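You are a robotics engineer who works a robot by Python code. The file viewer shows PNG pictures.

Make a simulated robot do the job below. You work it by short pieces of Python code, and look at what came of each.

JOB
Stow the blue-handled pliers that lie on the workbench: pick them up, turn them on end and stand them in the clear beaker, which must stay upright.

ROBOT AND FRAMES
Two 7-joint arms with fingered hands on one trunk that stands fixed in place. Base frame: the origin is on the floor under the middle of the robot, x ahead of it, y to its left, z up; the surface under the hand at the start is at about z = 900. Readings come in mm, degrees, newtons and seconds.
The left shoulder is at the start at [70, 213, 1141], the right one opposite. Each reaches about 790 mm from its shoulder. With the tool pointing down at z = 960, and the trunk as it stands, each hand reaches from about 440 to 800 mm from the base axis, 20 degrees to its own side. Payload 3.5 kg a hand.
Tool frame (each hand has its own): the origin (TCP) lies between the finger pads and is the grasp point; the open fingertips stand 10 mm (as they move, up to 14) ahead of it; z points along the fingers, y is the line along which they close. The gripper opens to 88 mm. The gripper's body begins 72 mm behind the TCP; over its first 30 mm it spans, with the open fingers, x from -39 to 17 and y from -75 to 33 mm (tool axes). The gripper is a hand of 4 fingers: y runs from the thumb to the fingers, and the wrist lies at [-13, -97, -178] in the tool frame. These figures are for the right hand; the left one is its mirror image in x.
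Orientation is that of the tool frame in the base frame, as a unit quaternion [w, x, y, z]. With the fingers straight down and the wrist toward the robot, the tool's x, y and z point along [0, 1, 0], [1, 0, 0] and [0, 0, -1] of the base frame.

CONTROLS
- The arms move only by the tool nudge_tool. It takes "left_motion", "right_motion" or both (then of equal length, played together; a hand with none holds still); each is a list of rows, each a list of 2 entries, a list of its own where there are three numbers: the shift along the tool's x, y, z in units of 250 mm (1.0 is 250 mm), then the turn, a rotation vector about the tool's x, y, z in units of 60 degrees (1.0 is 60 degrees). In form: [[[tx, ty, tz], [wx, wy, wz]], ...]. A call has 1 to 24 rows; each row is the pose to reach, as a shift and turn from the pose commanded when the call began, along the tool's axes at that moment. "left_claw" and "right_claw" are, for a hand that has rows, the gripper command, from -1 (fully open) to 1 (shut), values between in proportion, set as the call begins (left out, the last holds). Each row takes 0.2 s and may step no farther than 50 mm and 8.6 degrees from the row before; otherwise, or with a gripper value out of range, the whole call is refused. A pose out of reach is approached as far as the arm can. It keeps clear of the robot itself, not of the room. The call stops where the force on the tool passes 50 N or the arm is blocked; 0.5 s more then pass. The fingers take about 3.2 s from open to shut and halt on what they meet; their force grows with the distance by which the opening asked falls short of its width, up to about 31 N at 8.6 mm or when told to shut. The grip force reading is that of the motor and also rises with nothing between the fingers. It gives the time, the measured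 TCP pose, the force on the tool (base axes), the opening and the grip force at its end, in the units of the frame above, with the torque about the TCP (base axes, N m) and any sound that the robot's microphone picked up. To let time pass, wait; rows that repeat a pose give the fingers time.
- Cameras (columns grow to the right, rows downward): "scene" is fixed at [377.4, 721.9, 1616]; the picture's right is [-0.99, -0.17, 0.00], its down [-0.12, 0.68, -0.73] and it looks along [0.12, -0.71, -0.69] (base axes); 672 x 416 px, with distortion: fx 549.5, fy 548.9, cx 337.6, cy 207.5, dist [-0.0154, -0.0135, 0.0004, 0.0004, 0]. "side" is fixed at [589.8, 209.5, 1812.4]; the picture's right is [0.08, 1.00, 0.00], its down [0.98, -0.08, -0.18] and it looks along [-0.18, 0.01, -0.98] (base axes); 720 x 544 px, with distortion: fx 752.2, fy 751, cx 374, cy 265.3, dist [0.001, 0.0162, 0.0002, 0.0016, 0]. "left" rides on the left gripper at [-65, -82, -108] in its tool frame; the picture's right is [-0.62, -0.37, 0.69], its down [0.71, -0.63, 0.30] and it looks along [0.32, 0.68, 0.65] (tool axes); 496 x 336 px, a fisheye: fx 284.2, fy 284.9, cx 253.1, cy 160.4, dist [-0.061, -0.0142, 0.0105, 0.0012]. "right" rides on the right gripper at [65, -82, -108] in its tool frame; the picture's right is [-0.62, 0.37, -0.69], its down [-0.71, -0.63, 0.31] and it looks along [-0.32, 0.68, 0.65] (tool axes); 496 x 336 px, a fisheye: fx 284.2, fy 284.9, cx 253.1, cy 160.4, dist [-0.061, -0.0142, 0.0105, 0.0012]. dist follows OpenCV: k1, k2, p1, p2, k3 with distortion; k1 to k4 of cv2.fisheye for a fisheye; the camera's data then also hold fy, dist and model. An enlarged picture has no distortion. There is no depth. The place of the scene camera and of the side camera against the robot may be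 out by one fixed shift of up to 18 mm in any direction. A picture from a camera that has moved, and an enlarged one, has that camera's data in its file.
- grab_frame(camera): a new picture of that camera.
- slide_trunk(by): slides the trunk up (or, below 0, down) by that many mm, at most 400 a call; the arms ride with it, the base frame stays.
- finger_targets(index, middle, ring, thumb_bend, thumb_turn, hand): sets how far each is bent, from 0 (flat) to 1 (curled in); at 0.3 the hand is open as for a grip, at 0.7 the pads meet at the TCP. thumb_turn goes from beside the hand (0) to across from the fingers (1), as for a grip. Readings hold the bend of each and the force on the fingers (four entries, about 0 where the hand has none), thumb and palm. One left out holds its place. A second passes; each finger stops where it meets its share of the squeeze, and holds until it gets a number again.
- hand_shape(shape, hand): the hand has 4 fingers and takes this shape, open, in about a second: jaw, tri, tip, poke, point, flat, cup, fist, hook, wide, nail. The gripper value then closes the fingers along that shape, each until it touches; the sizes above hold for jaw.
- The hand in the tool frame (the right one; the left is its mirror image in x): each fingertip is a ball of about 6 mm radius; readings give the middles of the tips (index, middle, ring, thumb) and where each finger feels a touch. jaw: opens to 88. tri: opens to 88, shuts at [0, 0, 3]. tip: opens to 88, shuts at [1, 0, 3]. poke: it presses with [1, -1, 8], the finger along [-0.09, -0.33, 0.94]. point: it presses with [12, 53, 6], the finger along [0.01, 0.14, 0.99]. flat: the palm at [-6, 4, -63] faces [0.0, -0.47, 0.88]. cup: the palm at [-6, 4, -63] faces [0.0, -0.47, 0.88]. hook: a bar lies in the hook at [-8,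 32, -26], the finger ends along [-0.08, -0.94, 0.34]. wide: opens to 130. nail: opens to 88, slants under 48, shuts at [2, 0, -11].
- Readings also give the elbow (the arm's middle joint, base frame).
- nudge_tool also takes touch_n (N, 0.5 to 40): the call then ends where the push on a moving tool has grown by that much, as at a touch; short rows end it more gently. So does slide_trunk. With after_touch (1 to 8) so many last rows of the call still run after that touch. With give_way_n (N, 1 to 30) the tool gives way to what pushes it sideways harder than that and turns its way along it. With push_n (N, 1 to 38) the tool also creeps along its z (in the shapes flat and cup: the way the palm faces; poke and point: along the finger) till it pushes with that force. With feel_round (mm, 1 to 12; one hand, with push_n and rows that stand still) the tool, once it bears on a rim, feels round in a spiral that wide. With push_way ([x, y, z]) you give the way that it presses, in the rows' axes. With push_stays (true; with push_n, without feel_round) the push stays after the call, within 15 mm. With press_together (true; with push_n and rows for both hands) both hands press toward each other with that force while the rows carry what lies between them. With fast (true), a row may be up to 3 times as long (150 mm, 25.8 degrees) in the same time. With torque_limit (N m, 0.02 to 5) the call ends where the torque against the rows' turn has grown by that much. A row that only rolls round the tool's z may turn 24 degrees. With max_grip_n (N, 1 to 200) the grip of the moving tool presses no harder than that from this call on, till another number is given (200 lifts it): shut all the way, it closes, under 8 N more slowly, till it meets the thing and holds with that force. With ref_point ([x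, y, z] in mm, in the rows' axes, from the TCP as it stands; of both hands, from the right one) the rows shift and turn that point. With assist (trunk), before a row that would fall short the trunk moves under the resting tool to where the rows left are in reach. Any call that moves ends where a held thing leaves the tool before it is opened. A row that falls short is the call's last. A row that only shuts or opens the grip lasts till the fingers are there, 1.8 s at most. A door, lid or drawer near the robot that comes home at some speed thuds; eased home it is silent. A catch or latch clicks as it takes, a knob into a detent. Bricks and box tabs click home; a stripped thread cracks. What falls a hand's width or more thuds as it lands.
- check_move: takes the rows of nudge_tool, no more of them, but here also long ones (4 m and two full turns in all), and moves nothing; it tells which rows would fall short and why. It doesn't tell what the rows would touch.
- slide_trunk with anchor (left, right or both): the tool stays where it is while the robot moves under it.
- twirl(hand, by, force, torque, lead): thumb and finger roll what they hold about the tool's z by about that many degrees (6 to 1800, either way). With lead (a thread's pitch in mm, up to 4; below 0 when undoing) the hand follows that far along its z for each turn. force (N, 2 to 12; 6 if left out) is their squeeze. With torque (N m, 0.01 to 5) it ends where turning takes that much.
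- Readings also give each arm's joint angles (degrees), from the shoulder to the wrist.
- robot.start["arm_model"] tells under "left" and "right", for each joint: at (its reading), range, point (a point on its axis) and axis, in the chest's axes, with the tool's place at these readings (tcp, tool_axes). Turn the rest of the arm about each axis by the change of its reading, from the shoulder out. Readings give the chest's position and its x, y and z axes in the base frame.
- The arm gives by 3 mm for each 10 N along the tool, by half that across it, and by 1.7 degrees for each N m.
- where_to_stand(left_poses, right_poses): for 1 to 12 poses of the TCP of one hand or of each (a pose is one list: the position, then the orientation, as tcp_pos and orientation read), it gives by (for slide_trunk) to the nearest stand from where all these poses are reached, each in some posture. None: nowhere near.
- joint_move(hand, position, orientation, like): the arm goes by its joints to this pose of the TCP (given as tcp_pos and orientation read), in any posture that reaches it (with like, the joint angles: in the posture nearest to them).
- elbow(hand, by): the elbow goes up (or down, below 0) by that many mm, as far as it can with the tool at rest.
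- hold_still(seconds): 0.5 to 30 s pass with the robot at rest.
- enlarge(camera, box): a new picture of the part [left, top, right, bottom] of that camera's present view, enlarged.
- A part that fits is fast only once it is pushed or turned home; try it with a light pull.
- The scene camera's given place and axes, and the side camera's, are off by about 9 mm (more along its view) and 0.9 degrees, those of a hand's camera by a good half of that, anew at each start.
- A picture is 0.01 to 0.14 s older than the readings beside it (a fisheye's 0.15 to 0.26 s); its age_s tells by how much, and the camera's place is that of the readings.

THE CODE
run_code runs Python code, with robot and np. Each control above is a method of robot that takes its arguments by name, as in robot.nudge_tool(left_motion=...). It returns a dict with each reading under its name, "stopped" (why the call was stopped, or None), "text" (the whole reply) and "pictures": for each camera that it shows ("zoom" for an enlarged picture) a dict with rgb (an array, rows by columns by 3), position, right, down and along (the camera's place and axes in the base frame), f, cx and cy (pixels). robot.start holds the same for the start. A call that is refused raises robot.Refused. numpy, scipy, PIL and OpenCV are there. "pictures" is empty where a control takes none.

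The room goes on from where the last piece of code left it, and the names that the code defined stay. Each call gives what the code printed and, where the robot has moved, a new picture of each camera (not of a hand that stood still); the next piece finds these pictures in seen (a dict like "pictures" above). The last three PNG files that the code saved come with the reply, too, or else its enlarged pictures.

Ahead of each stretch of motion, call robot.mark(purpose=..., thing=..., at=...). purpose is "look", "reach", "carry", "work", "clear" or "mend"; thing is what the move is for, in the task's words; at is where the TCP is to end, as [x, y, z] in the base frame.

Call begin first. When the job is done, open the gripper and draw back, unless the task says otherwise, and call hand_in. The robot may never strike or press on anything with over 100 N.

Request:
begin()

```text
The code runs in /workdir/runs/start0.
time: 0.0
left_tcp_pos: [400.0, 396.8, 1299.0]
left_orientation: [0.0, 0.707, 0.707, -0.001]
left_ft_force: [0.5, -0.3, 0.5]
left_torque: [0.02, 0.02, 0.01]
left_opening: 87.4
left_grasp_force: 0.0
left_shape: jaw
left_bend: [0.3, 0.3, 0.3, 0.3, 0.97]
left_finger forces: [0.1, 0.0, 0.0, 0.0, 0.0, 0.0]
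left_fingertips: [[-5.0, 48.9, 1.4], [9.2, 49.3, 2.9], [23.9, 50.4, -0.3], [0.0, -49.7, 0.8]]
left_joint angles: [169.8, -2.2, -66.7, 80.0, -78.1, -45.6, 16.3]
left_elbow: [132.8, 228.6, 1432.1]
right_tcp_pos: [533.9, 64.8, 1168.4]
right_orientation: [0.0, 0.707, 0.708, -0.001]
right_ft_force: [0.3, -0.3, -0.5]
right_torque: [0.03, 0.02, -0.01]
right_opening: 87.7
right_grasp_force: 0.1
right_shape: jaw
right_bend: [0.3, 0.3, 0.3, 0.3, 0.97]
right_finger forces: [0.1, 0.0, 0.1, 0.0, 0.0, 0.1]
right_fingertips: [[4.9, 48.6, 2.2], [-8.8, 49.5, 3.4], [-22.4, 49.6, -0.2], [-0.4, -50.0, 0.2]]
right_joint angles: [145.0, -11.8, 60.2, 65.7, 65.8, -29.5, -10.8]
right_elbow: [244.1, -128.8, 1366.2]
trunk travel left (down, up): [-704.0, 136.0]
chest position: [2.4, 0.9, 1140.9]
chest axes: [[1.0, 0.0, -0.0025], [0.0, 1.0, -0.0015], [0.0025, 0.0015, 1.0]]
at 0 s; pictures: scene, right, left, side
```

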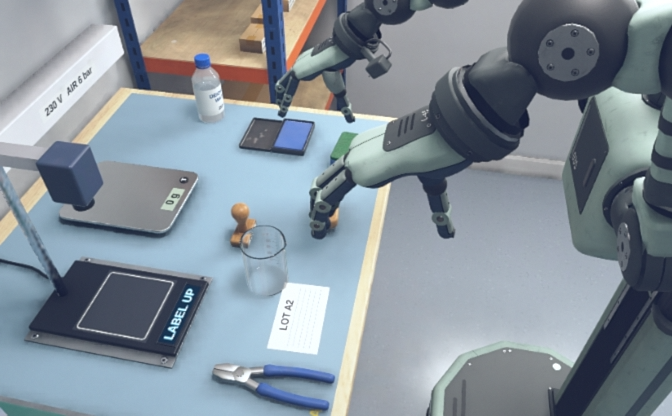

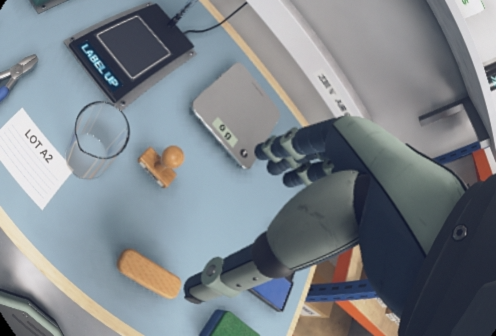

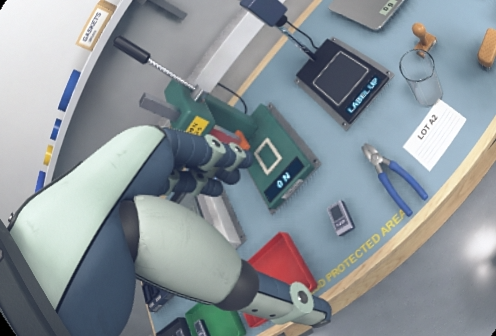

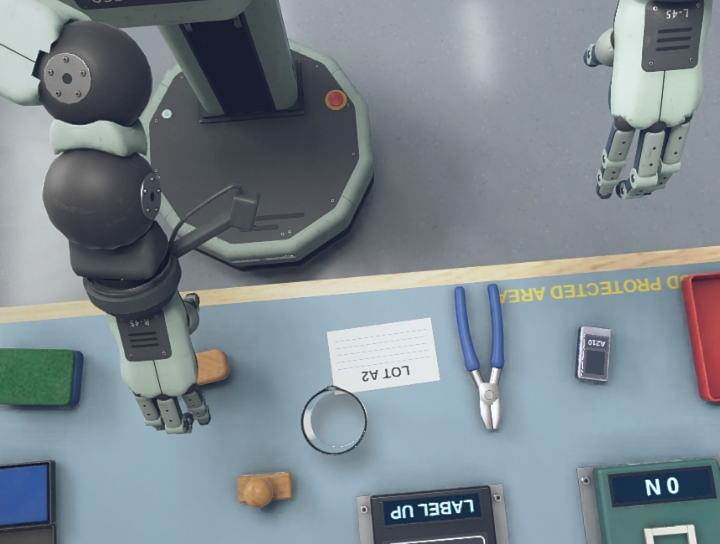

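```python
import cv2, json
from PIL import Image
print(robot.start.keys())
print(json.dumps(robot.start['arm_model'], default=lambda o: o.tolist() if hasattr(o,'tolist') else str(o)))
for k,p in robot.start['pictures'].items():
    print(k,{a:(b if a!='rgb' else b.shape) for a,b in p.items()})
Z={}
Z['side_pl']=robot.enlarge(camera='side',box=[400,270,570,440])['pictures']['zoom']
Z['side_bk']=robot.enlarge(camera='side',box=[275,360,395,480])['pictures']['zoom']
Z['scene_pl']=robot.enlarge(camera='scene',box=[200,325,350,416])['pictures']['zoom']
for k,p in Z.items():
    print(k,{a:(b if a!='rgb' else b.shape) for a,b in p.items()})
    Image.fromarray(p['rgb']).save(k+'.png')
```

```text
dict_keys(['stopped', 'text', 'time', 'left_tcp_pos', 'left_orientation', 'left_ft_force', 'left_torque', 'left_opening', 'left_grasp_force', 'left_shape', 'left_bend', 'left_finger forces', 'left_fingertips', 'left_joint angles', 'left_elbow', 'right_tcp_pos', 'right_orientation', 'right_ft_force', 'right_torque', 'right_opening', 'right_grasp_force', 'right_shape', 'right_bend', 'right_finger forces', 'right_fingertips', 'right_joint angles', 'right_elbow', 'trunk travel left (down, up)', 'chest position', 'chest axes', 'pictures', 'arm_model'])
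{"left": {"at": [169.85, -2.19, -66.74, 79.98, -78.09, -45.6, 16.35], "range": [[-66.0, 170.0], [-23.0, 147.0], [-147.0, 147.0], [2.0, 144.0], [-84.0, 84.0], [-115.0, 115.0], [-172.0, 172.0]], "point": [[67.2, 143.7, 0.5], [67.2, 211.2, 0.6], [82.6, 207.7, 87.7], [129.9, 226.1, 290.1], [225.7, 419.1, 349.0], [295.8, 404.6, 338.7], [329.1, 404.7, 294.9]], "axis": [[0.0, -1.0, -0.0015], [-0.9848, -0.0003, 0.1739], [-0.1737, 0.0397, -0.984], [-0.9021, 0.3944, 0.1752], [0.1024, -0.1988, 0.9747], [-0.2241, -0.9593, -0.1721], [-0.605, -0.0016, 0.7962]], "slides": [false, false, false, false, false, false, false], "tcp": [393.4, 392.4, 161.3], "tool_axes": [[0.0, 1.0, 0.0019], [1.0, 0.0, 0.004], [0.004, 0.0019, -1.0]]}, "right": {"at": [144.98, -11.81, 60.16, 65.68, 65.75, -29.46, -10.77], "range": [[-66.0, 170.0], [-23.0, 147.0], [-147.0, 147.0], [2.0, 144.0], [-84.0, 84.0], [-115.0, 115.0], [-172.0, 172.0]], "point": [[67.2, -147.1, 0.1], [67.2, -214.6, 0.0], [116.8, -196.5, 71.1], [241.2, -129.9, 224.6], [365.4, 55.5, 237.6], [431.3, 48.9, 208.6], [464.5, 49.0, 164.8]], "axis": [[0.0, -1.0, -0.0015], [0.8203, 0.0008, -0.5719], [0.5598, 0.2035, 0.8033], [-0.7698, 0.4865, 0.4132], [-0.3838, 0.1645, -0.9087], [-0.1489, -0.9822, -0.1149], [0.6048, 0.0015, -0.7964]], "slides": [false, false, false, false, false, false, false], "tcp": [528.8, 61.8, 31.1], "tool_axes": [[0.0001, 1.0, 0.0019], [1.0, -0.0001, 0.0037], [0.0037, 0.0019, -1.0]]}}
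scene {'position': array([ 377.4,  721.9, 1616. ]), 'right': array([-0.9852, -0.1715,  0.    ]), 'down': array([-0.1181,  0.6783, -0.7252]), 'along': array([ 0.1244, -0.7145, -0.6885]), 'f': 549.5, 'cx': 337.6, 'cy': 207.5, 'fy': 548.9, 'dist': array([-0.0154, -0.0135,  0.0004,  0.0004,  0.    ]), 'model': 'radial', 'age_s': 0.099, 'rgb': (416, 672, 3)}
right {'position': array([ 453. ,  130.4, 1278.4]), 'right': array([ 0.3701, -0.6195,  0.6923]), 'down': array([-0.6302, -0.7149, -0.3029]), 'along': array([ 0.6825, -0.3242, -0.655 ]), 'f': 284.2, 'cx': 253.1, 'cy': 160.4, 'fy': 284.9, 'dist': array([-0.061 , -0.0142,  0.0105,  0.0012]), 'model': 'fisheye', 'age_s': 0.193, 'rgb': (336, 496, 3)}
left {'position': array([ 317.4,  330.6, 1408.2]), 'right': array([-0.3689, -0.6204, -0.6921]), 'down': array([-0.63  ,  0.7144, -0.3044]), 'along': array([ 0.6834,  0.3238, -0.6543]), 'f': 284.2, 'cx': 253.1, 'cy': 160.4, 'fy': 284.9, 'dist': array([-0.061 , -0.0142,  0.0105,  0.0012]), 'model': 'fisheye', 'age_s': 0.196, 'rgb': (336, 496, 3)}
side {'position': array([ 589.8,  209.5, 1812.4]), 'right': array([0.08  , 0.9968, 0.    ]), 'down': array([ 0.9807, -0.0787, -0.1788]), 'along': array([-0.1782,  0.0143, -0.9839]), 'f': 752.2, 'cx': 374.0, 'cy': 265.3, 'fy': 751.0, 'dist': array([0.001 , 0.0162, 0.0002, 0.0016, 0.    ]), 'model': 'radial', 'age_s': 0.082, 'rgb': (544, 720, 3)}
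side_pl {'position': array([ 589.8,  209.5, 1812.4]), 'right': array([0.08  , 0.9968, 0.    ]), 'down': array([ 0.9807, -0.0787, -0.1788]), 'along': array([-0.1782,  0.0143, -0.9839]), 'f': 2414.2, 'cx': 4.2, 'cy': -15.1, 'age_s': 0.082, 'rgb': (546, 720, 3)}
side_bk {'position': array([ 589.8,  209.5, 1812.4]), 'right': array([0.08  , 0.9968, 0.    ]), 'down': array([ 0.9807, -0.0787, -0.1788]), 'along': array([-0.1782,  0.0143, -0.9839]), 'f': 3417.9, 'cx': 537.6, 'cy': -430.8, 'age_s': 0.082, 'rgb': (546, 720, 3)}
scene_pl {'position': array([ 377.4,  721.9, 1616. ]), 'right': array([-0.9852, -0.1715,  0.    ]), 'down': array([-0.1181,  0.6783, -0.7252]), 'along': array([ 0.1244, -0.7145, -0.6885]), 'f': 2452.6, 'cx': 616.5, 'cy': -522.3, 'age_s': 0.099, 'rgb': (416, 672, 3)}
at 0 s; pictures: side_pl.png, side_bk.png, scene_pl.png
```

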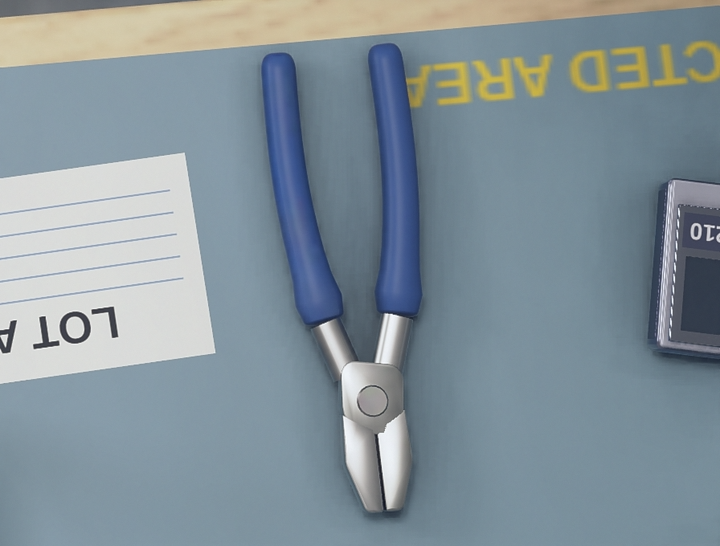

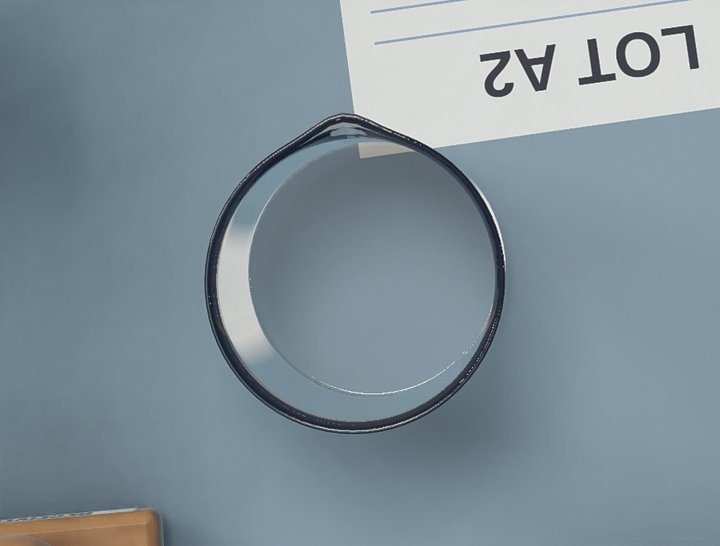

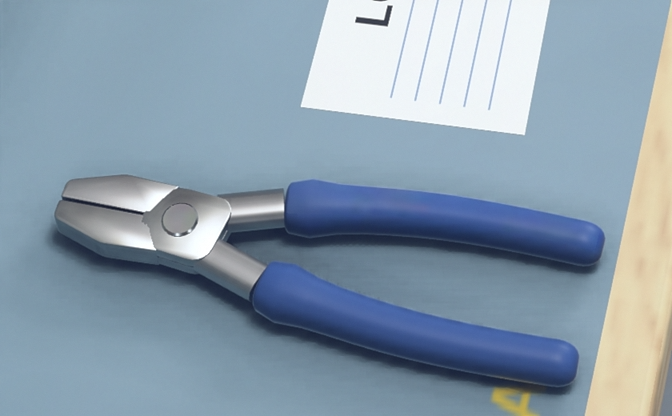

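```python
Z['scene_bk']=robot.enlarge(camera='scene',box=[205,215,345,310])['pictures']['zoom']
Z['left_all']=robot.enlarge(camera='left',box=[335,35,496,225])['pictures']['zoom']
Z['right_all']=robot.enlarge(camera='right',box=[0,45,200,215])['pictures']['zoom']
for k in ['scene_bk','left_all','right_all']:
    p=Z[k]
    print(k,{a:(b if a!='rgb' else b.shape) for a,b in p.items()})
    Image.fromarray(p['rgb']).resize((p['rgb'].shape[1]*2,p['rgb'].shape[0]*2),Image.LANCZOS).save(k+'.png')
```

```text
scene_bk {'position': array([ 377.4,  721.9, 1616. ]), 'right': array([-0.9852, -0.1715,  0.    ]), 'down': array([-0.1181,  0.6783, -0.7252]), 'along': array([ 0.1244, -0.7145, -0.6885]), 'f': 2400.6, 'cx': 609.8, 'cy': -33.0, 'age_s': 0.099, 'rgb': (416, 672, 3)}
left_all {'position': array([ 317.4,  330.6, 1408.2]), 'right': array([-0.3689, -0.6204, -0.6921]), 'down': array([-0.63  ,  0.7144, -0.3044]), 'along': array([ 0.6834,  0.3238, -0.6543]), 'f': 420.0, 'cx': -126.0, 'cy': 334.5, 'age_s': 0.196, 'rgb': (496, 496, 3)}
right_all {'position': array([ 453. ,  130.4, 1278.4]), 'right': array([ 0.3701, -0.6195,  0.6923]), 'down': array([-0.6302, -0.7149, -0.3029]), 'along': array([ 0.6825, -0.3242, -0.655 ]), 'f': 354.7, 'cx': 563.3, 'cy': 321.5, 'age_s': 0.193, 'rgb': (496, 496, 3)}
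at 0 s; pictures: scene_bk.png, left_all.png, right_all.png
```

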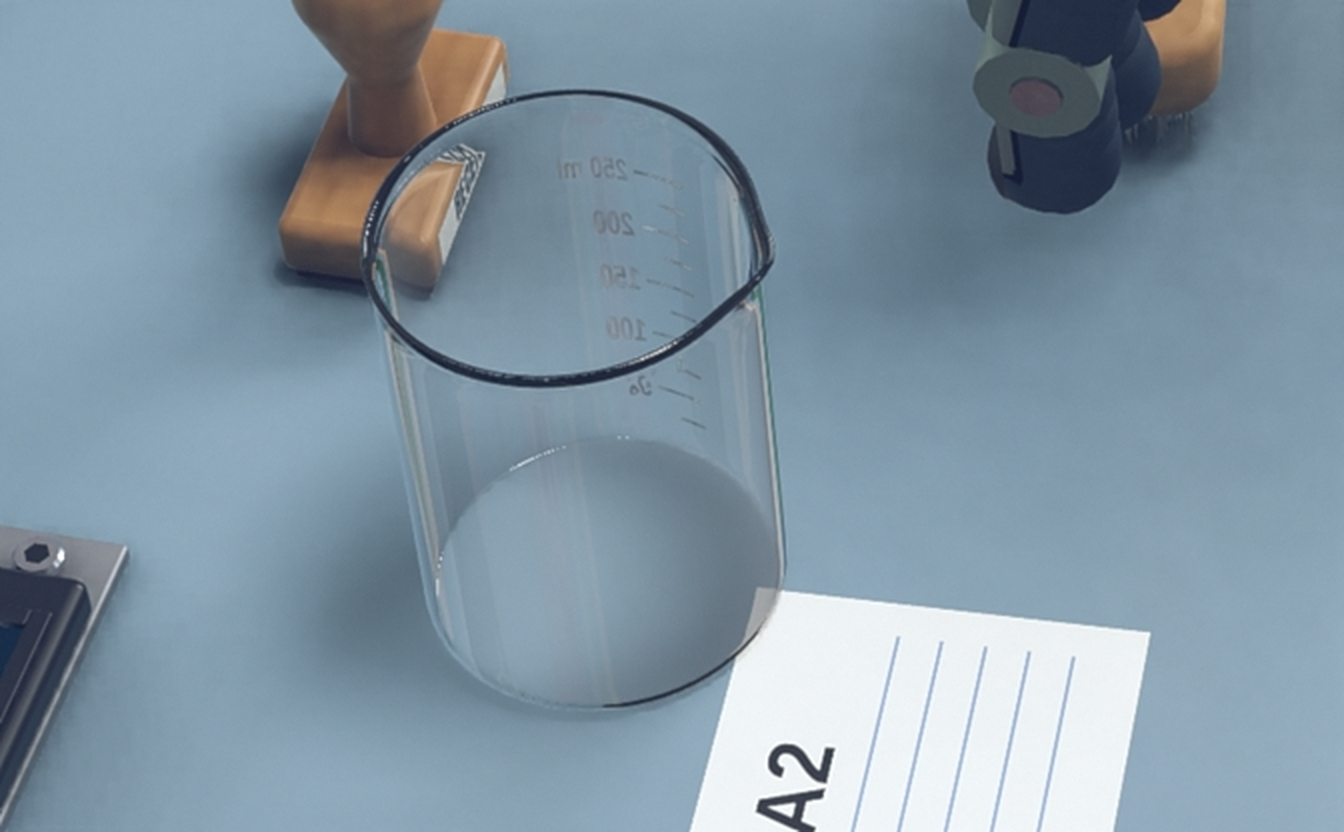

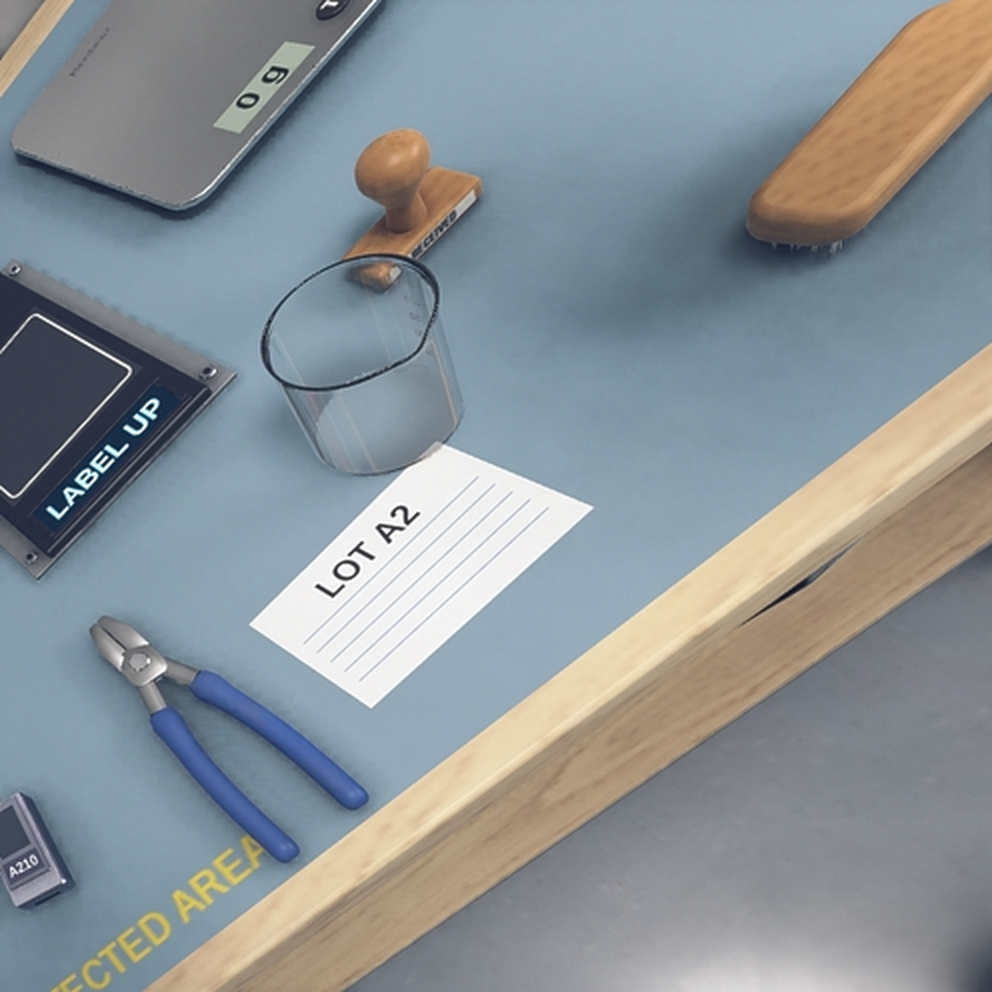

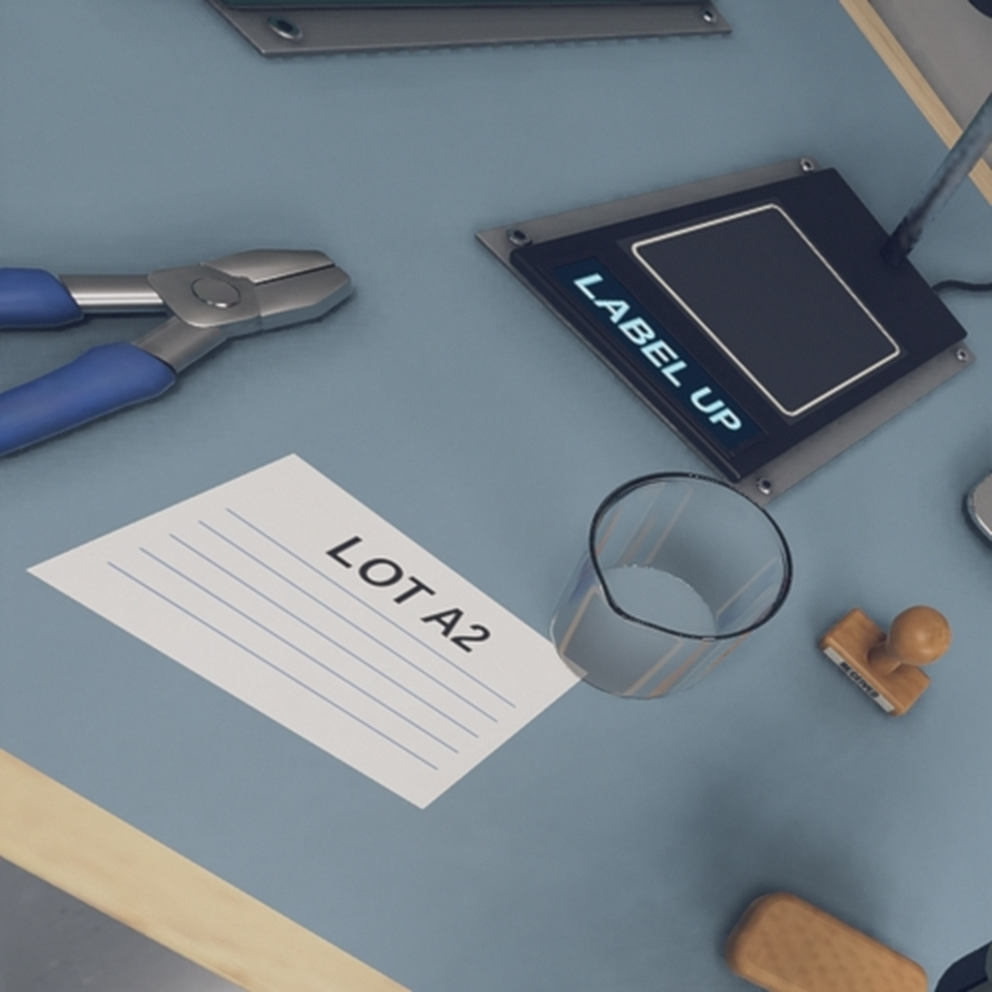

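```python
from scipy.spatial.transform import Rotation as Rot, Slerp
from scipy.optimize import least_squares
np.set_printoptions(precision=2,suppress=True,linewidth=160)
def camR(p):
    R=np.stack([p['right'],p['down'],p['along']],1); u,s,vt=np.linalg.svd(R); return u@vt
def norm_pt(p,uv):
    K=np.array([[p['f'],0,p['cx']],[0,p.get('fy',p['f']),p['cy']],[0,0,1.]])
    a=np.array(uv,float).reshape(1,1,2)
    if 'dist' not in p: return np.array([(uv[0]-p['cx'])/p['f'],(uv[1]-p['cy'])/p['f']])
    if p['model']=='fisheye': return cv2.fisheye.undistortPoints(a,K,np.array(p['dist'])).ravel()
    return cv2.undistortPoints(a,K,np.array(p['dist'])).ravel()
def ray(p,uv):
    d=camR(p)@np.append(norm_pt(p,uv),1); return np.array(p['position'],float),d/np.linalg.norm(d)
def onz(p,uv,z):
    o,d=ray(p,uv); return o+d*(z-o[2])/d[2]
def tri(rays):
    A=np.zeros((3,3));b=np.zeros(3)
    for o,d in rays:
        M=np.eye(3)-np.outer(d,d);A+=M;b+=M@o
    x=np.linalg.solve(A,b)
    return x,[float(np.round(np.linalg.norm(np.cross(x-o,d)),1)) for o,d in rays]
def proj(p,X):
    X=np.atleast_2d(X).astype(float);c=(X-p['position'])@camR(p)
    K=np.array([[p['f'],0,p['cx']],[0,p.get('fy',p['f']),p['cy']],[0,0,1.]])
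    if 'dist' not in p: return c[:,:2]/c[:,2:]*p['f']+[p['cx'],p['cy']]
    if p['model']=='fisheye': return cv2.fisheye.projectPoints(c.reshape(-1,1,3),np.zeros(3),np.zeros(3),K,np.array(p['dist']))[0].reshape(-1,2)
    return cv2.projectPoints(c,np.zeros(3),np.zeros(3),K,np.array(p['dist']))[0].reshape(-1,2)
Z['side0']=robot.start['pictures']['side']
h=lambda a,b:((a-.5)/2,(b-.5)/2)
obs={'A':{'side_pl':(185,153),'scene_pl':(526,134),'left_all':h(372,708),'right_all':h(27,570)},
'B':{'side_pl':(215,353),'scene_pl':(301,106),'left_all':h(249,624),'right_all':h(294,453)},
'C':{'side0':(327,332),'scene_bk':h(1150,632),'left_all':h(593,507),'right_all':h(423,808)},
'D':{'side_bk':(359,159),'scene_bk':h(757,587),'left_all':h(437,441),'right_all':h(587,676)},
'piv':{'side_pl':(372,400),'scene_pl':(178,217),'left_all':h(140,661),'right_all':h(216,291)},
'spout':{'side_bk':(344,116),'scene_bk':h(771,255),'left_all':h(420,349),'right_all':h(614,609)},
'plate':{'scene_bk':h(128,546),'left_all':h(237,373),'right_all':h(765,505)},
}
for k,o in obs.items():
    print(k,tri([ray(Z[c],uv) for c,uv in o.items()]), 'hands',tri([ray(Z[c],uv) for c,uv in o.items() if c[0] in 'lr']))
    print('   ',{c:onz(Z[c],uv,900)[:2] for c,uv in o.items()})
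```

```text
A (array([488.68, 288.01, 889.37]), [4.9, 4.9, 5.1, 6.3]) hands (array([487.25, 287.57, 896.79]), [5.3, 5.3])
    {'side_pl': array([494.62, 285.94]), 'scene_pl': array([482.17, 294.65]), 'left_all': array([481.06, 285.92]), 'right_all': array([491.78, 288.83])}
B (array([565.46, 291.68, 891.84]), [4.7, 5.0, 4.1, 5.4]) hands (array([562.61, 290.83, 900.16]), [4.2, 4.2])
    {'side_pl': array([570.22, 290.11]), 'scene_pl': array([558.28, 297.15]), 'left_all': array([558.21, 289.69]), 'right_all': array([566.84, 292.86])}
C (array([495.35, 159.32, 888.83]), [5.7, 6.5, 5.9, 6.9]) hands (array([492.98, 161.09, 901.9 ]), [5.7, 5.7])
    {'side0': array([502.1 , 159.31]), 'scene_bk': array([487.09, 168.63]), 'left_all': array([488.34, 158.19]), 'right_all': array([498.3 , 163.87])}
D (array([571.28, 162.72, 890.11]), [6.6, 6.1, 5.2, 5.4]) hands (array([564.88, 164.57, 906.3 ]), [3.9, 3.9])
    {'side_bk': array([577.97, 163.31]), 'scene_bk': array([562.4 , 170.84]), 'left_all': array([563.89, 161.47]), 'right_all': array([570.67, 166.7 ])}
piv (array([588.28, 346.63, 906.33]), [3.9, 3.5, 4.0, 4.8]) hands (array([585.61, 345.59, 912.14]), [4.1, 4.1])
    {'side_pl': array([592.14, 346.75]), 'scene_pl': array([586.51, 343.54]), 'left_all': array([587.6 , 344.91]), 'right_all': array([594.3 , 354.87])}
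spout (array([561.89, 165.12, 989.64]), [6.9, 6.9, 6.1, 6.3]) hands (array([ 555.09,  166.83, 1004.58]), [4.7, 4.7])
    {'side_bk': array([566.51, 160.16]), 'scene_bk': array([580.13,  87.28]), 'left_all': array([610.19, 123.55]), 'right_all': array([600.75, 183.02])}
plate (array([686.35, 180.62, 905.3 ]), [5.9, 4.2, 7.6]) hands (array([683.9 , 179.83, 913.54]), [5.2, 5.2])
    {'scene_bk': array([683.14, 181.76]), 'left_all': array([687.39, 175.83]), 'right_all': array([698.83, 182.86])}
at 0 s; pictures: none, as the robot has not moved
```

```python
def q2R(q): return Rot.from_quat([q[1],q[2],q[3],q[0]]).as_matrix()
def R2q(R):
    q=Rot.from_matrix(R).as_quat(); return [q[3],q[0],q[1],q[2]]
def tipsW(r,hand): return np.array(r[hand+'_fingertips'])@q2R(r[hand+'_orientation']).T+np.array(r[hand+'_tcp_pos'])
S=robot.start
Z['side_lh']=robot.enlarge(camera='side',box=[560,30,720,210])['pictures']['zoom']
Z['side_rh']=robot.enlarge(camera='side',box=[90,280,250,445])['pictures']['zoom']
Z['scene_h']=robot.enlarge(camera='scene',box=[255,70,475,250])['pictures']['zoom']
def overlay(p,X,s=2,r=None):
    im=cv2.resize(p['rgb'],None,fx=s,fy=s,interpolation=cv2.INTER_CUBIC)
    for x,uv in zip(np.atleast_2d(X),proj(p,X)):
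        c=(int(round((uv[0]+.5)*s-.5)),int(round((uv[1]+.5)*s-.5)))
        if abs(c[0])>1e4 or abs(c[1])>1e4: continue
        cv2.circle(im,c,2,(255,0,0),-1)
        if r: cv2.circle(im,c,int(r*s*p['f']/np.dot(x-p['position'],p['along'])),(255,255,0),1)
    return im
T=np.vstack([tipsW(S,'left'),tipsW(S,'right')])
for k in ['side_lh','side_rh','scene_h']:
    Image.fromarray(overlay(Z[k],T,2,6)).save(k+'.png')
```

```text
at 0 s; pictures: side_lh.png, side_rh.png, scene_h.png
```

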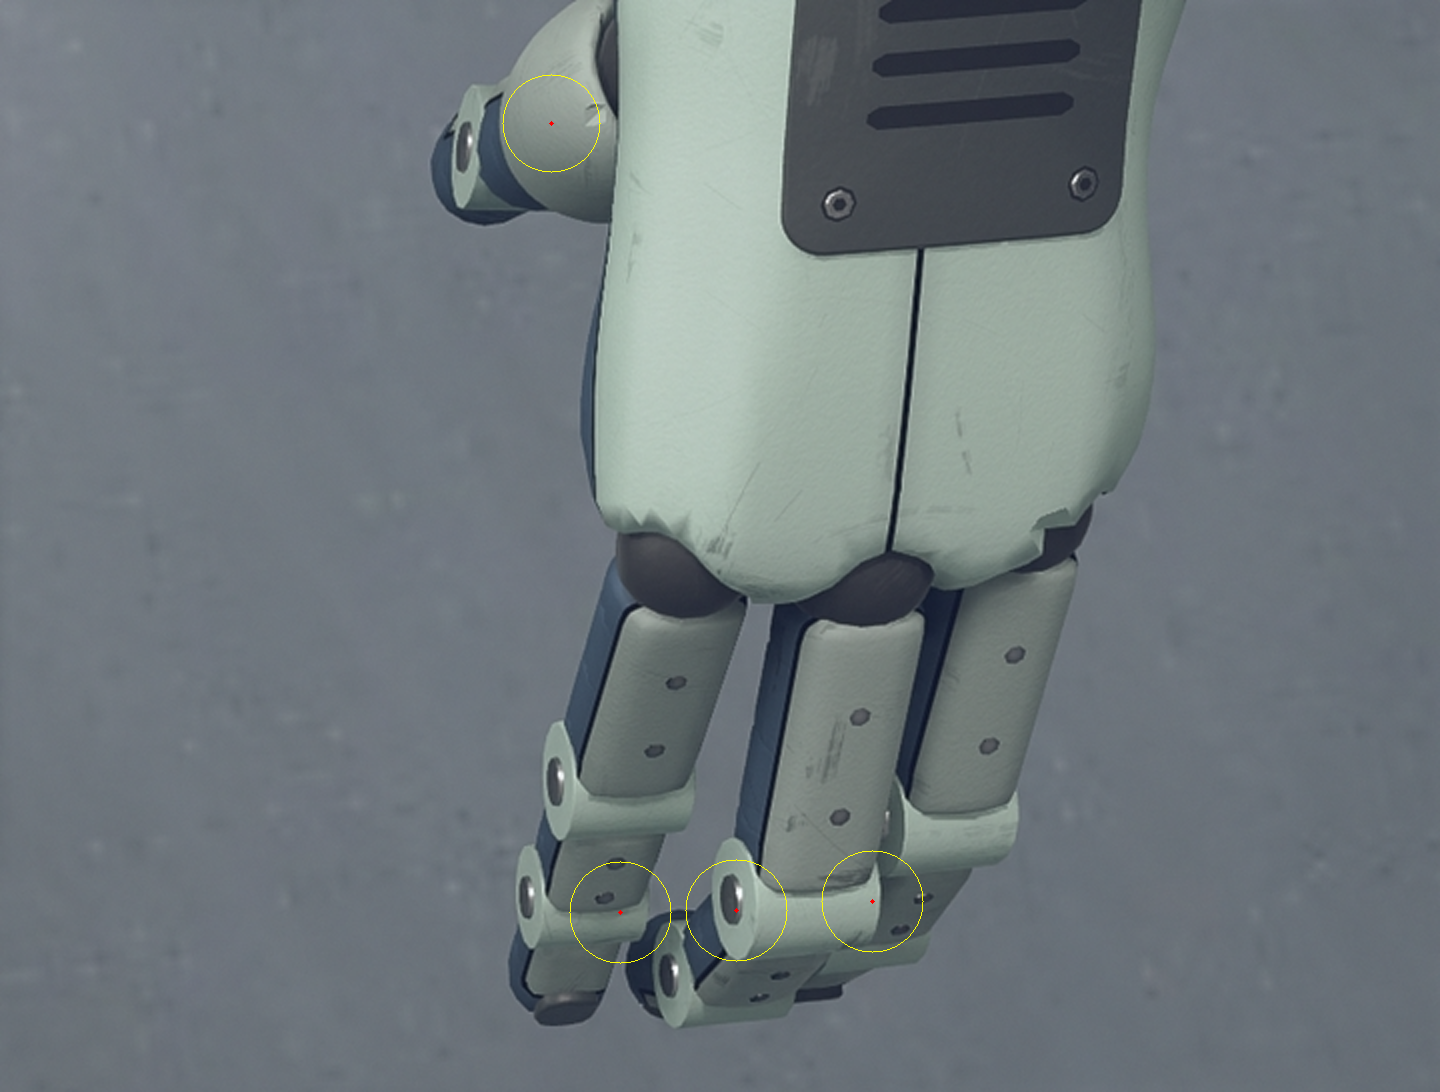

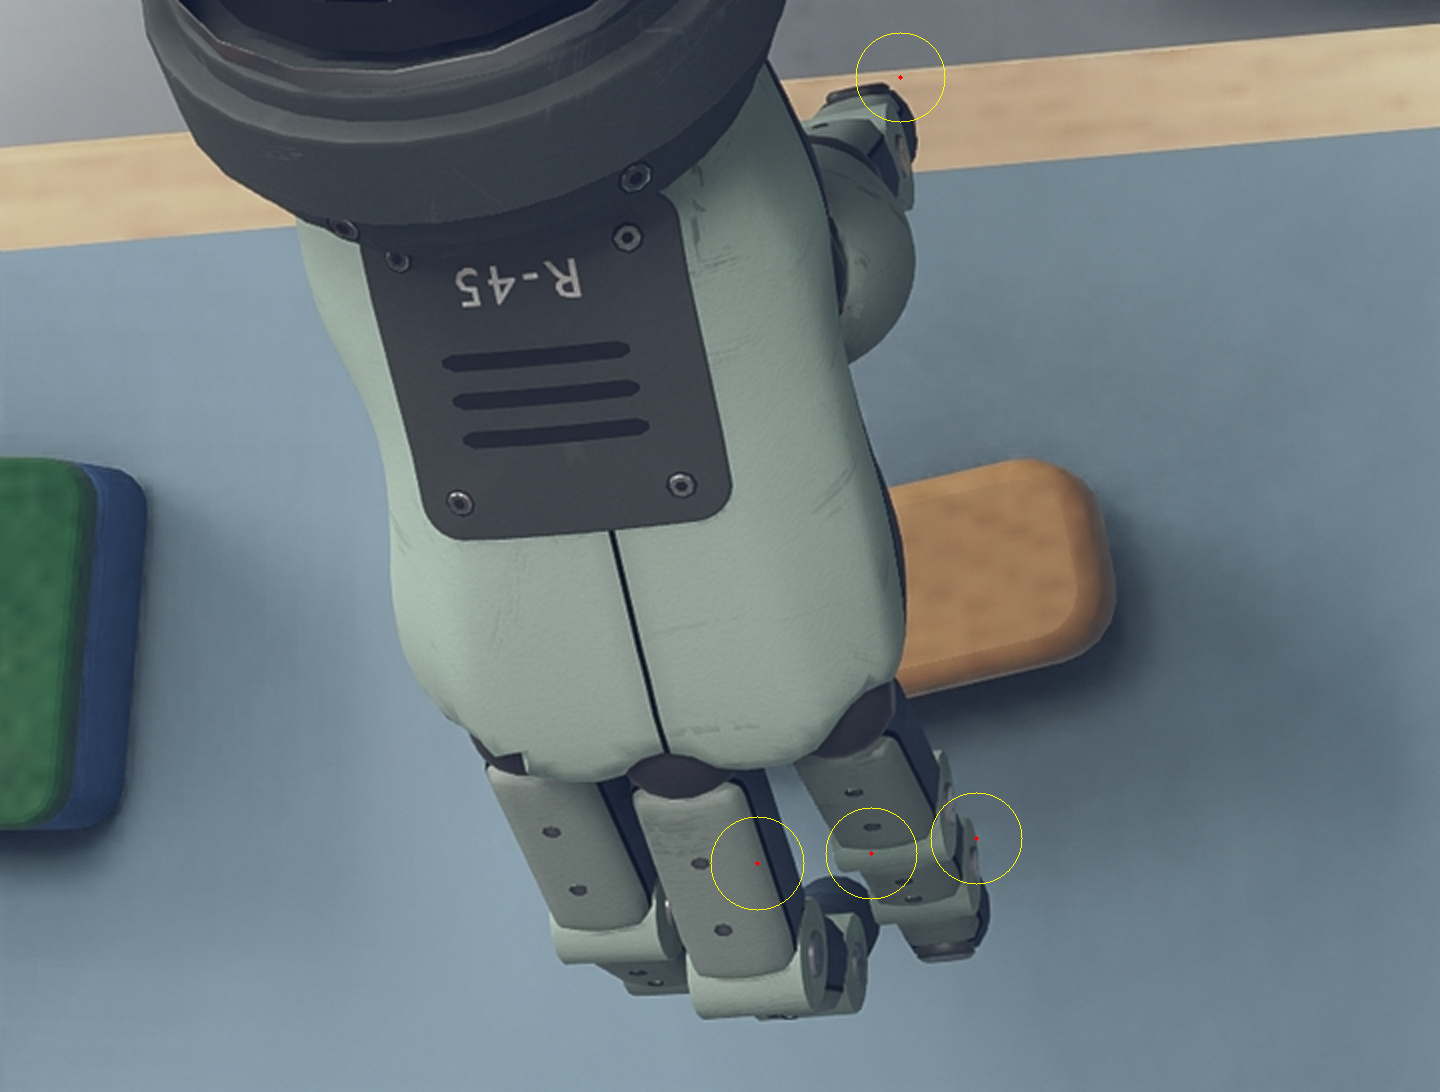

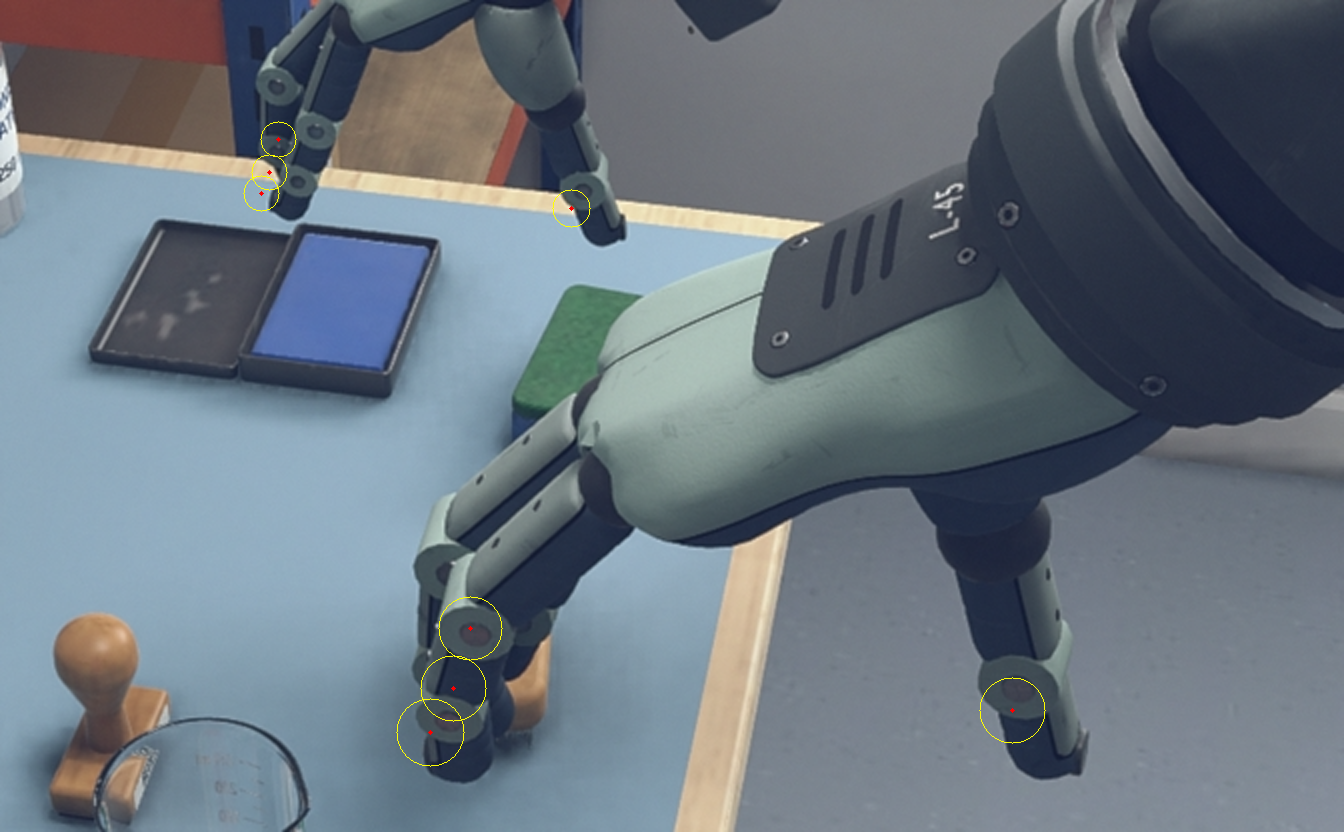

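```python
Z['left_f']=robot.enlarge(camera='left',box=[170,120,360,336])['pictures']['zoom']
Z['right_f']=robot.enlarge(camera='right',box=[150,110,340,320])['pictures']['zoom']
Image.fromarray(overlay(Z['left_f'],tipsW(S,'left'),2,6)).save('left_f.png')
Image.fromarray(overlay(Z['right_f'],tipsW(S,'right'),2,6)).save('right_f.png')
```

```text
at 0 s; pictures: left_f.png, right_f.png
```

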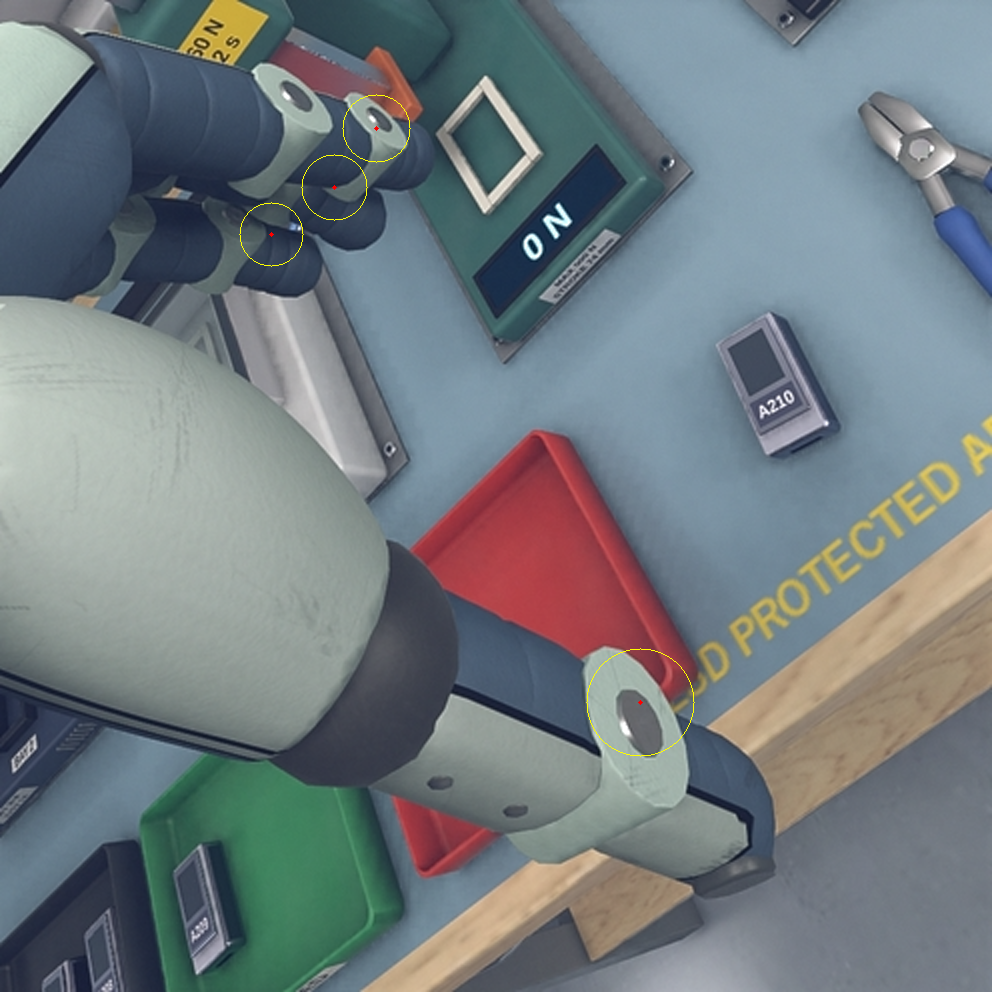

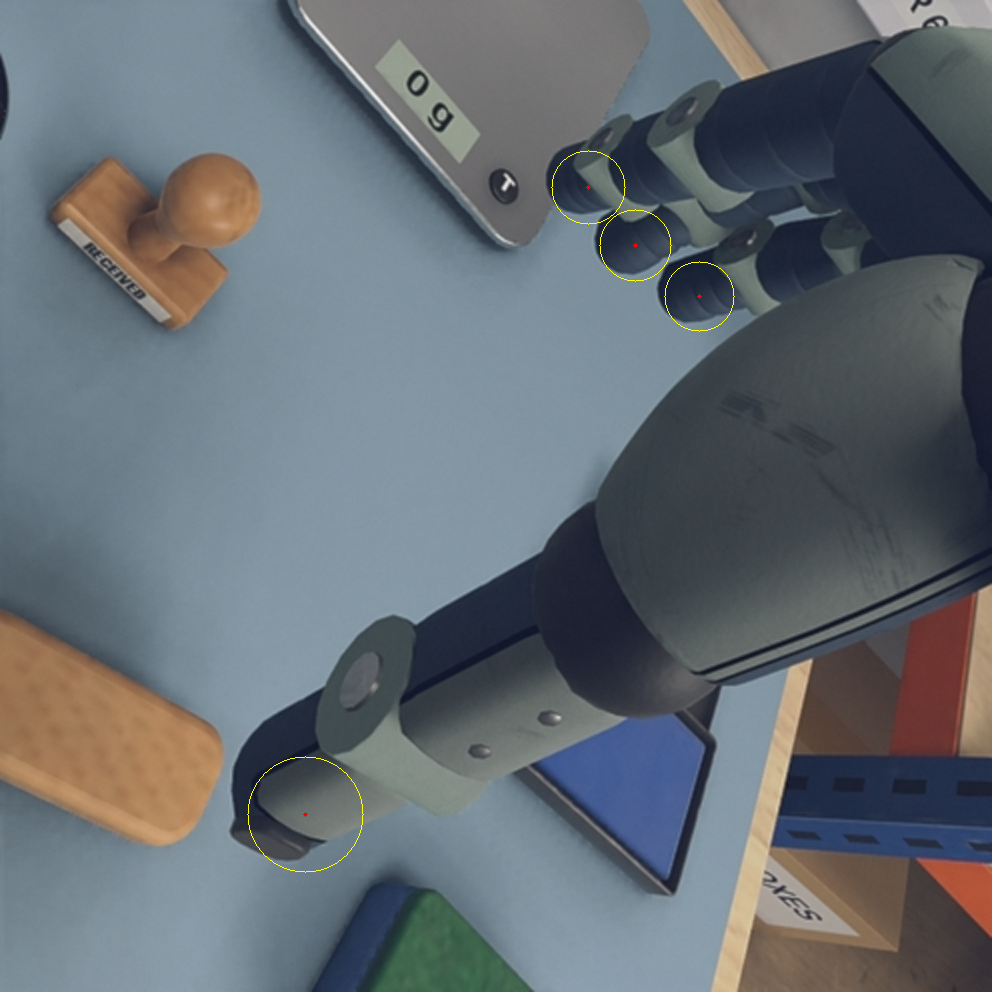

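```python
obs['piv']['left_f']=h(922,149)
obs['plate2']={'left_all':h(38,579),'right_all':h(475,234),'left_f':h(794,45)}
obs['knob']={'left_all':h(393,166),'right_all':h(920,635),'right_f':h(210,200),'side0':(258,492)}
Z['scene0']=S['pictures']['scene']
obs['knob']['scene_h']=h(95,655)
obs['hR']={'side_pl':(278,68),'scene_pl':(585,243),'left_all':h(354,795)}
obs['hL']={'side_pl':(385,58),'scene_pl':(557,363),'left_all':h(285,848)}
TL=tipsW(S,'left');TR=tipsW(S,'right')
known=[('side_lh',h(483,173),TL[3]),('side_lh',h(562,968),TL[0]),('side_lh',h(676,962),TL[1]),
('side_rh',h(870,135),TR[3]),('side_rh',h(943,908),TR[0]),('side_rh',h(836,922),TR[1]),
('scene_h',h(603,228),TR[3]),('scene_h',h(289,203),TR[0]),('scene_h',h(1048,747),TL[3]),('scene_h',h(461,749),TL[2]),
('left_f',h(400,155),TL[0]),('left_f',h(352,216),TL[1]),('left_f',h(287,263),TL[2]),('left_f',h(712,803),TL[3]),
('right_f',h(583,179),TR[0]),('right_f',h(631,238),TR[1]),('right_f',h(693,287),TR[2]),('right_f',h(297,778),TR[3])]
cams=['side','scene','left','right']
def cname(k): return [c for c in cams if k.startswith(c)][0]
def corr(p,d):
    R=camR(p); q=dict(p); q['position']=np.array(p['position'])+R@d[:3]; R2=R@Rot.from_rotvec(np.radians(d[3:6])).as_matrix()
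    q['right'],q['down'],q['along']=R2.T; return q
names=list(obs)
def rerr(p,uv,X):
    o,d=ray(p,uv); return np.cross(X-o,d)
def res(v):
    D={c:v[6*i:6*i+6] for i,c in enumerate(cams)}; P=v[24:].reshape(-1,3); r=[]
    for n,X in zip(names,P):
        for k,uv in obs[n].items(): r+=list(rerr(corr(Z[k],D[cname(k)]),uv,X)/(1.2 if n in('hR','hL','knob','spout','D') else 0.5))
    for k,uv,X in known: r+=list(rerr(corr(Z[k],D[cname(k)]),uv,X)/0.9)
    for c in cams:
        s=(12,0.7) if c[0]=='s' else (4,0.4)
        r+=list(D[c][:3]/s[0])+list(D[c][3:]/s[1])
    r+=list((P[:4,2]-P[:4,2].mean())/0.2)
    return np.array(r)
v0=np.concatenate([np.zeros(24)]+[tri([ray(Z[c],uv) for c,uv in obs[n].items()])[0] for n in names])
sol=least_squares(res,v0); D={c:sol.x[6*i:6*i+6] for i,c in enumerate(cams)}; P=dict(zip(names,sol.x[24:].reshape(-1,3)))
sd=np.sqrt(np.diag(np.linalg.inv(sol.jac.T@sol.jac)))
print(sol.cost,np.abs(sol.fun).max());print(D)
for i,n in enumerate(names): print(n,P[n],sd[24+3*i:27+3*i])
```

```text
42.05405649302587 3.923412521680575
{'side': array([ 7.  , -6.75, -1.22,  0.07, -0.11,  0.53]), 'scene': array([-2.21, -1.85,  2.89,  0.28, -0.42, -0.81]), 'left': array([-4.56, -5.15,  9.87, -0.25,  0.07,  0.26]), 'right': array([ 2.86,  1.  , -2.23, -0.17, -0.58,  0.31])}
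A [488.17 290.74 903.77] [1.24 0.97 2.25]
B [563.73 294.41 903.77] [1.37 0.93 2.25]
C [494.72 164.84 903.82] [1.13 1.06 2.25]
D [569.09 168.04 903.77] [1.39 1.18 2.26]
piv [586.34 348.57 916.92] [1.42 0.92 2.29]
spout [560.82 169.82 998.95] [1.15 1.   2.11]
plate [689.6  183.16 906.83] [1.69 1.07 2.53]
plate2 [688.86 353.74 905.19] [2.07 1.04 2.97]
knob [667.54  80.   962.55] [1.49 1.26 2.37]
hR [460.23 328.51 909.6 ] [1.41 1.22 3.27]
hL [460.45 369.32 909.95] [1.45 1.23 3.31]
at 0 s; pictures: none, as the robot has not moved
```

```python
C=lambda k,p=None: corr(Z[k] if p is None else p,D[cname(k)])
ZT=903.5
sp=C('side_pl'); rgb=Z['side_pl']['rgb'].astype(int)
mask=(rgb[...,2]-rgb[...,1]>30)&(rgb[...,2]-rgb[...,0]>45); mask[:,:240]=0; mask[:,450:]=0
tip=onz(sp,(384,512),ZT+8); piv=onz(sp,(372,400),ZT+13); eR=onz(sp,(277,53),ZT+6.5); eL=onz(sp,(384,43),ZT+6.5)
print(tip,piv,eR,eL)
end=(eR+eL)/2; ax=tip-end; ax[2]=0; Lp=np.linalg.norm(ax); ax/=Lp; lat=np.cross([0,0,1],ax); print('len',Lp,ax,np.degrees(np.arctan2(ax[1],ax[0])),end)
ys,xs=np.nonzero(mask); W=np.array([onz(sp,(x,y),ZT+6.5) for x,y in zip(xs,ys)]); s=(W-end)@ax; t=(W-end)@lat
for a in range(0,110,6):
    m=(s>=a)&(s<a+1.5)
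    if (m&(t<0)).any() and (m&(t>0)).any(): print(a,np.round([t[m].min(),t[m&(t<0)].max(),t[m&(t>0)].min(),t[m].max()],1))
for uv in [(342,372),(403,368),(345,455),(413,450),(363,508),(404,506),(372,400)]:
    w=onz(sp,uv,ZT+11)-end; print(uv,round(w@ax,1),round(w@lat,1))
rim={'side_bk':[(208,280),(500,280),(355,428),(252,388),(459,386),(250,178),(460,180)],
'scene_bk':[h(580,92),h(550,381),h(368,255),h(420,350),h(415,152),h(690,122),h(670,350)],
'left_all':[h(265,347),h(315,388),h(385,256),h(300,283)],
'right_all':[h(670,475),h(790,570),h(710,637),h(600,510),h(760,508)]}
def rr(v): return [np.linalg.norm(onz(C(k),uv,v[2])[:2]-v[:2])-v[3] for k in rim for uv in rim[k]]
so=least_squares(rr,[600,170,998,36]); print('rim',so.x,so.fun); BK=so.x
print([onz(C('side_bk'),uv,ZT+3) for uv in [(249,270),(372,395),(372,143),(497,270)]])
```

```text
[626.61 349.29 911.5 ] [586.11 348.87 916.5 ] [454.18 329.02 910.  ] [453.99 369.83 910.  ]
len 172.52611498698946 [ 1. -0.  0.] -0.04538856895955062 [454.09 349.43 910.  ]
0 [-25.1 -16.3  15.3  24.8]
6 [-27.2 -14.6  13.8  26.1]
12 [-27.4 -14.9  13.9  26.2]
18 [-27.4 -14.8  14.   26.3]
24 [-27.7 -15.1  14.1  26.6]
30 [-27.6 -14.9  14.2  27. ]
36 [-27.8 -14.9  14.2  26.8]
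42 [-27.7 -14.8  14.2  26.8]
48 [-27.5 -14.4  13.9  26.8]
54 [-27.2 -14.   13.6  26.4]
60 [-26.6 -13.4  12.9  25.8]
66 [-26.1 -12.6  12.2  25.5]
72 [-25.6 -11.8  11.1  24.8]
78 [-24.8 -10.6  10.   24. ]
84 [-24.   -9.1   8.6  23.3]
90 [-23.9  -7.1   6.7  23.3]
96 [-23.4  -6.9   6.4  22.6]
(342, 372) 121.0 -10.0
(403, 368) 121.5 12.5
(345, 455) 150.9 -12.3
(413, 450) 151.3 12.7
(363, 508) 170.3 -7.9
(404, 506) 170.9 7.1
(372, 400) 132.0 -0.2
rim [599.3  169.16 996.06  34.28] [-0.24  0.21 -0.28 -0.14  0.67 -0.42 -0.39  0.99  0.27 -0.37  0.76  0.36  0.13  0.41 -0.11 -0.1  -0.25  2.36 -1.23 -1.27  0.19 -0.03 -1.52]
[array([596.29, 137.11, 906.5 ]), array([630.73, 166.49, 906.5 ]), array([566.61, 171.64, 906.5 ]), array([602.02, 201.46, 906.5 ])]
at 0 s; pictures: none, as the robot has not moved
```

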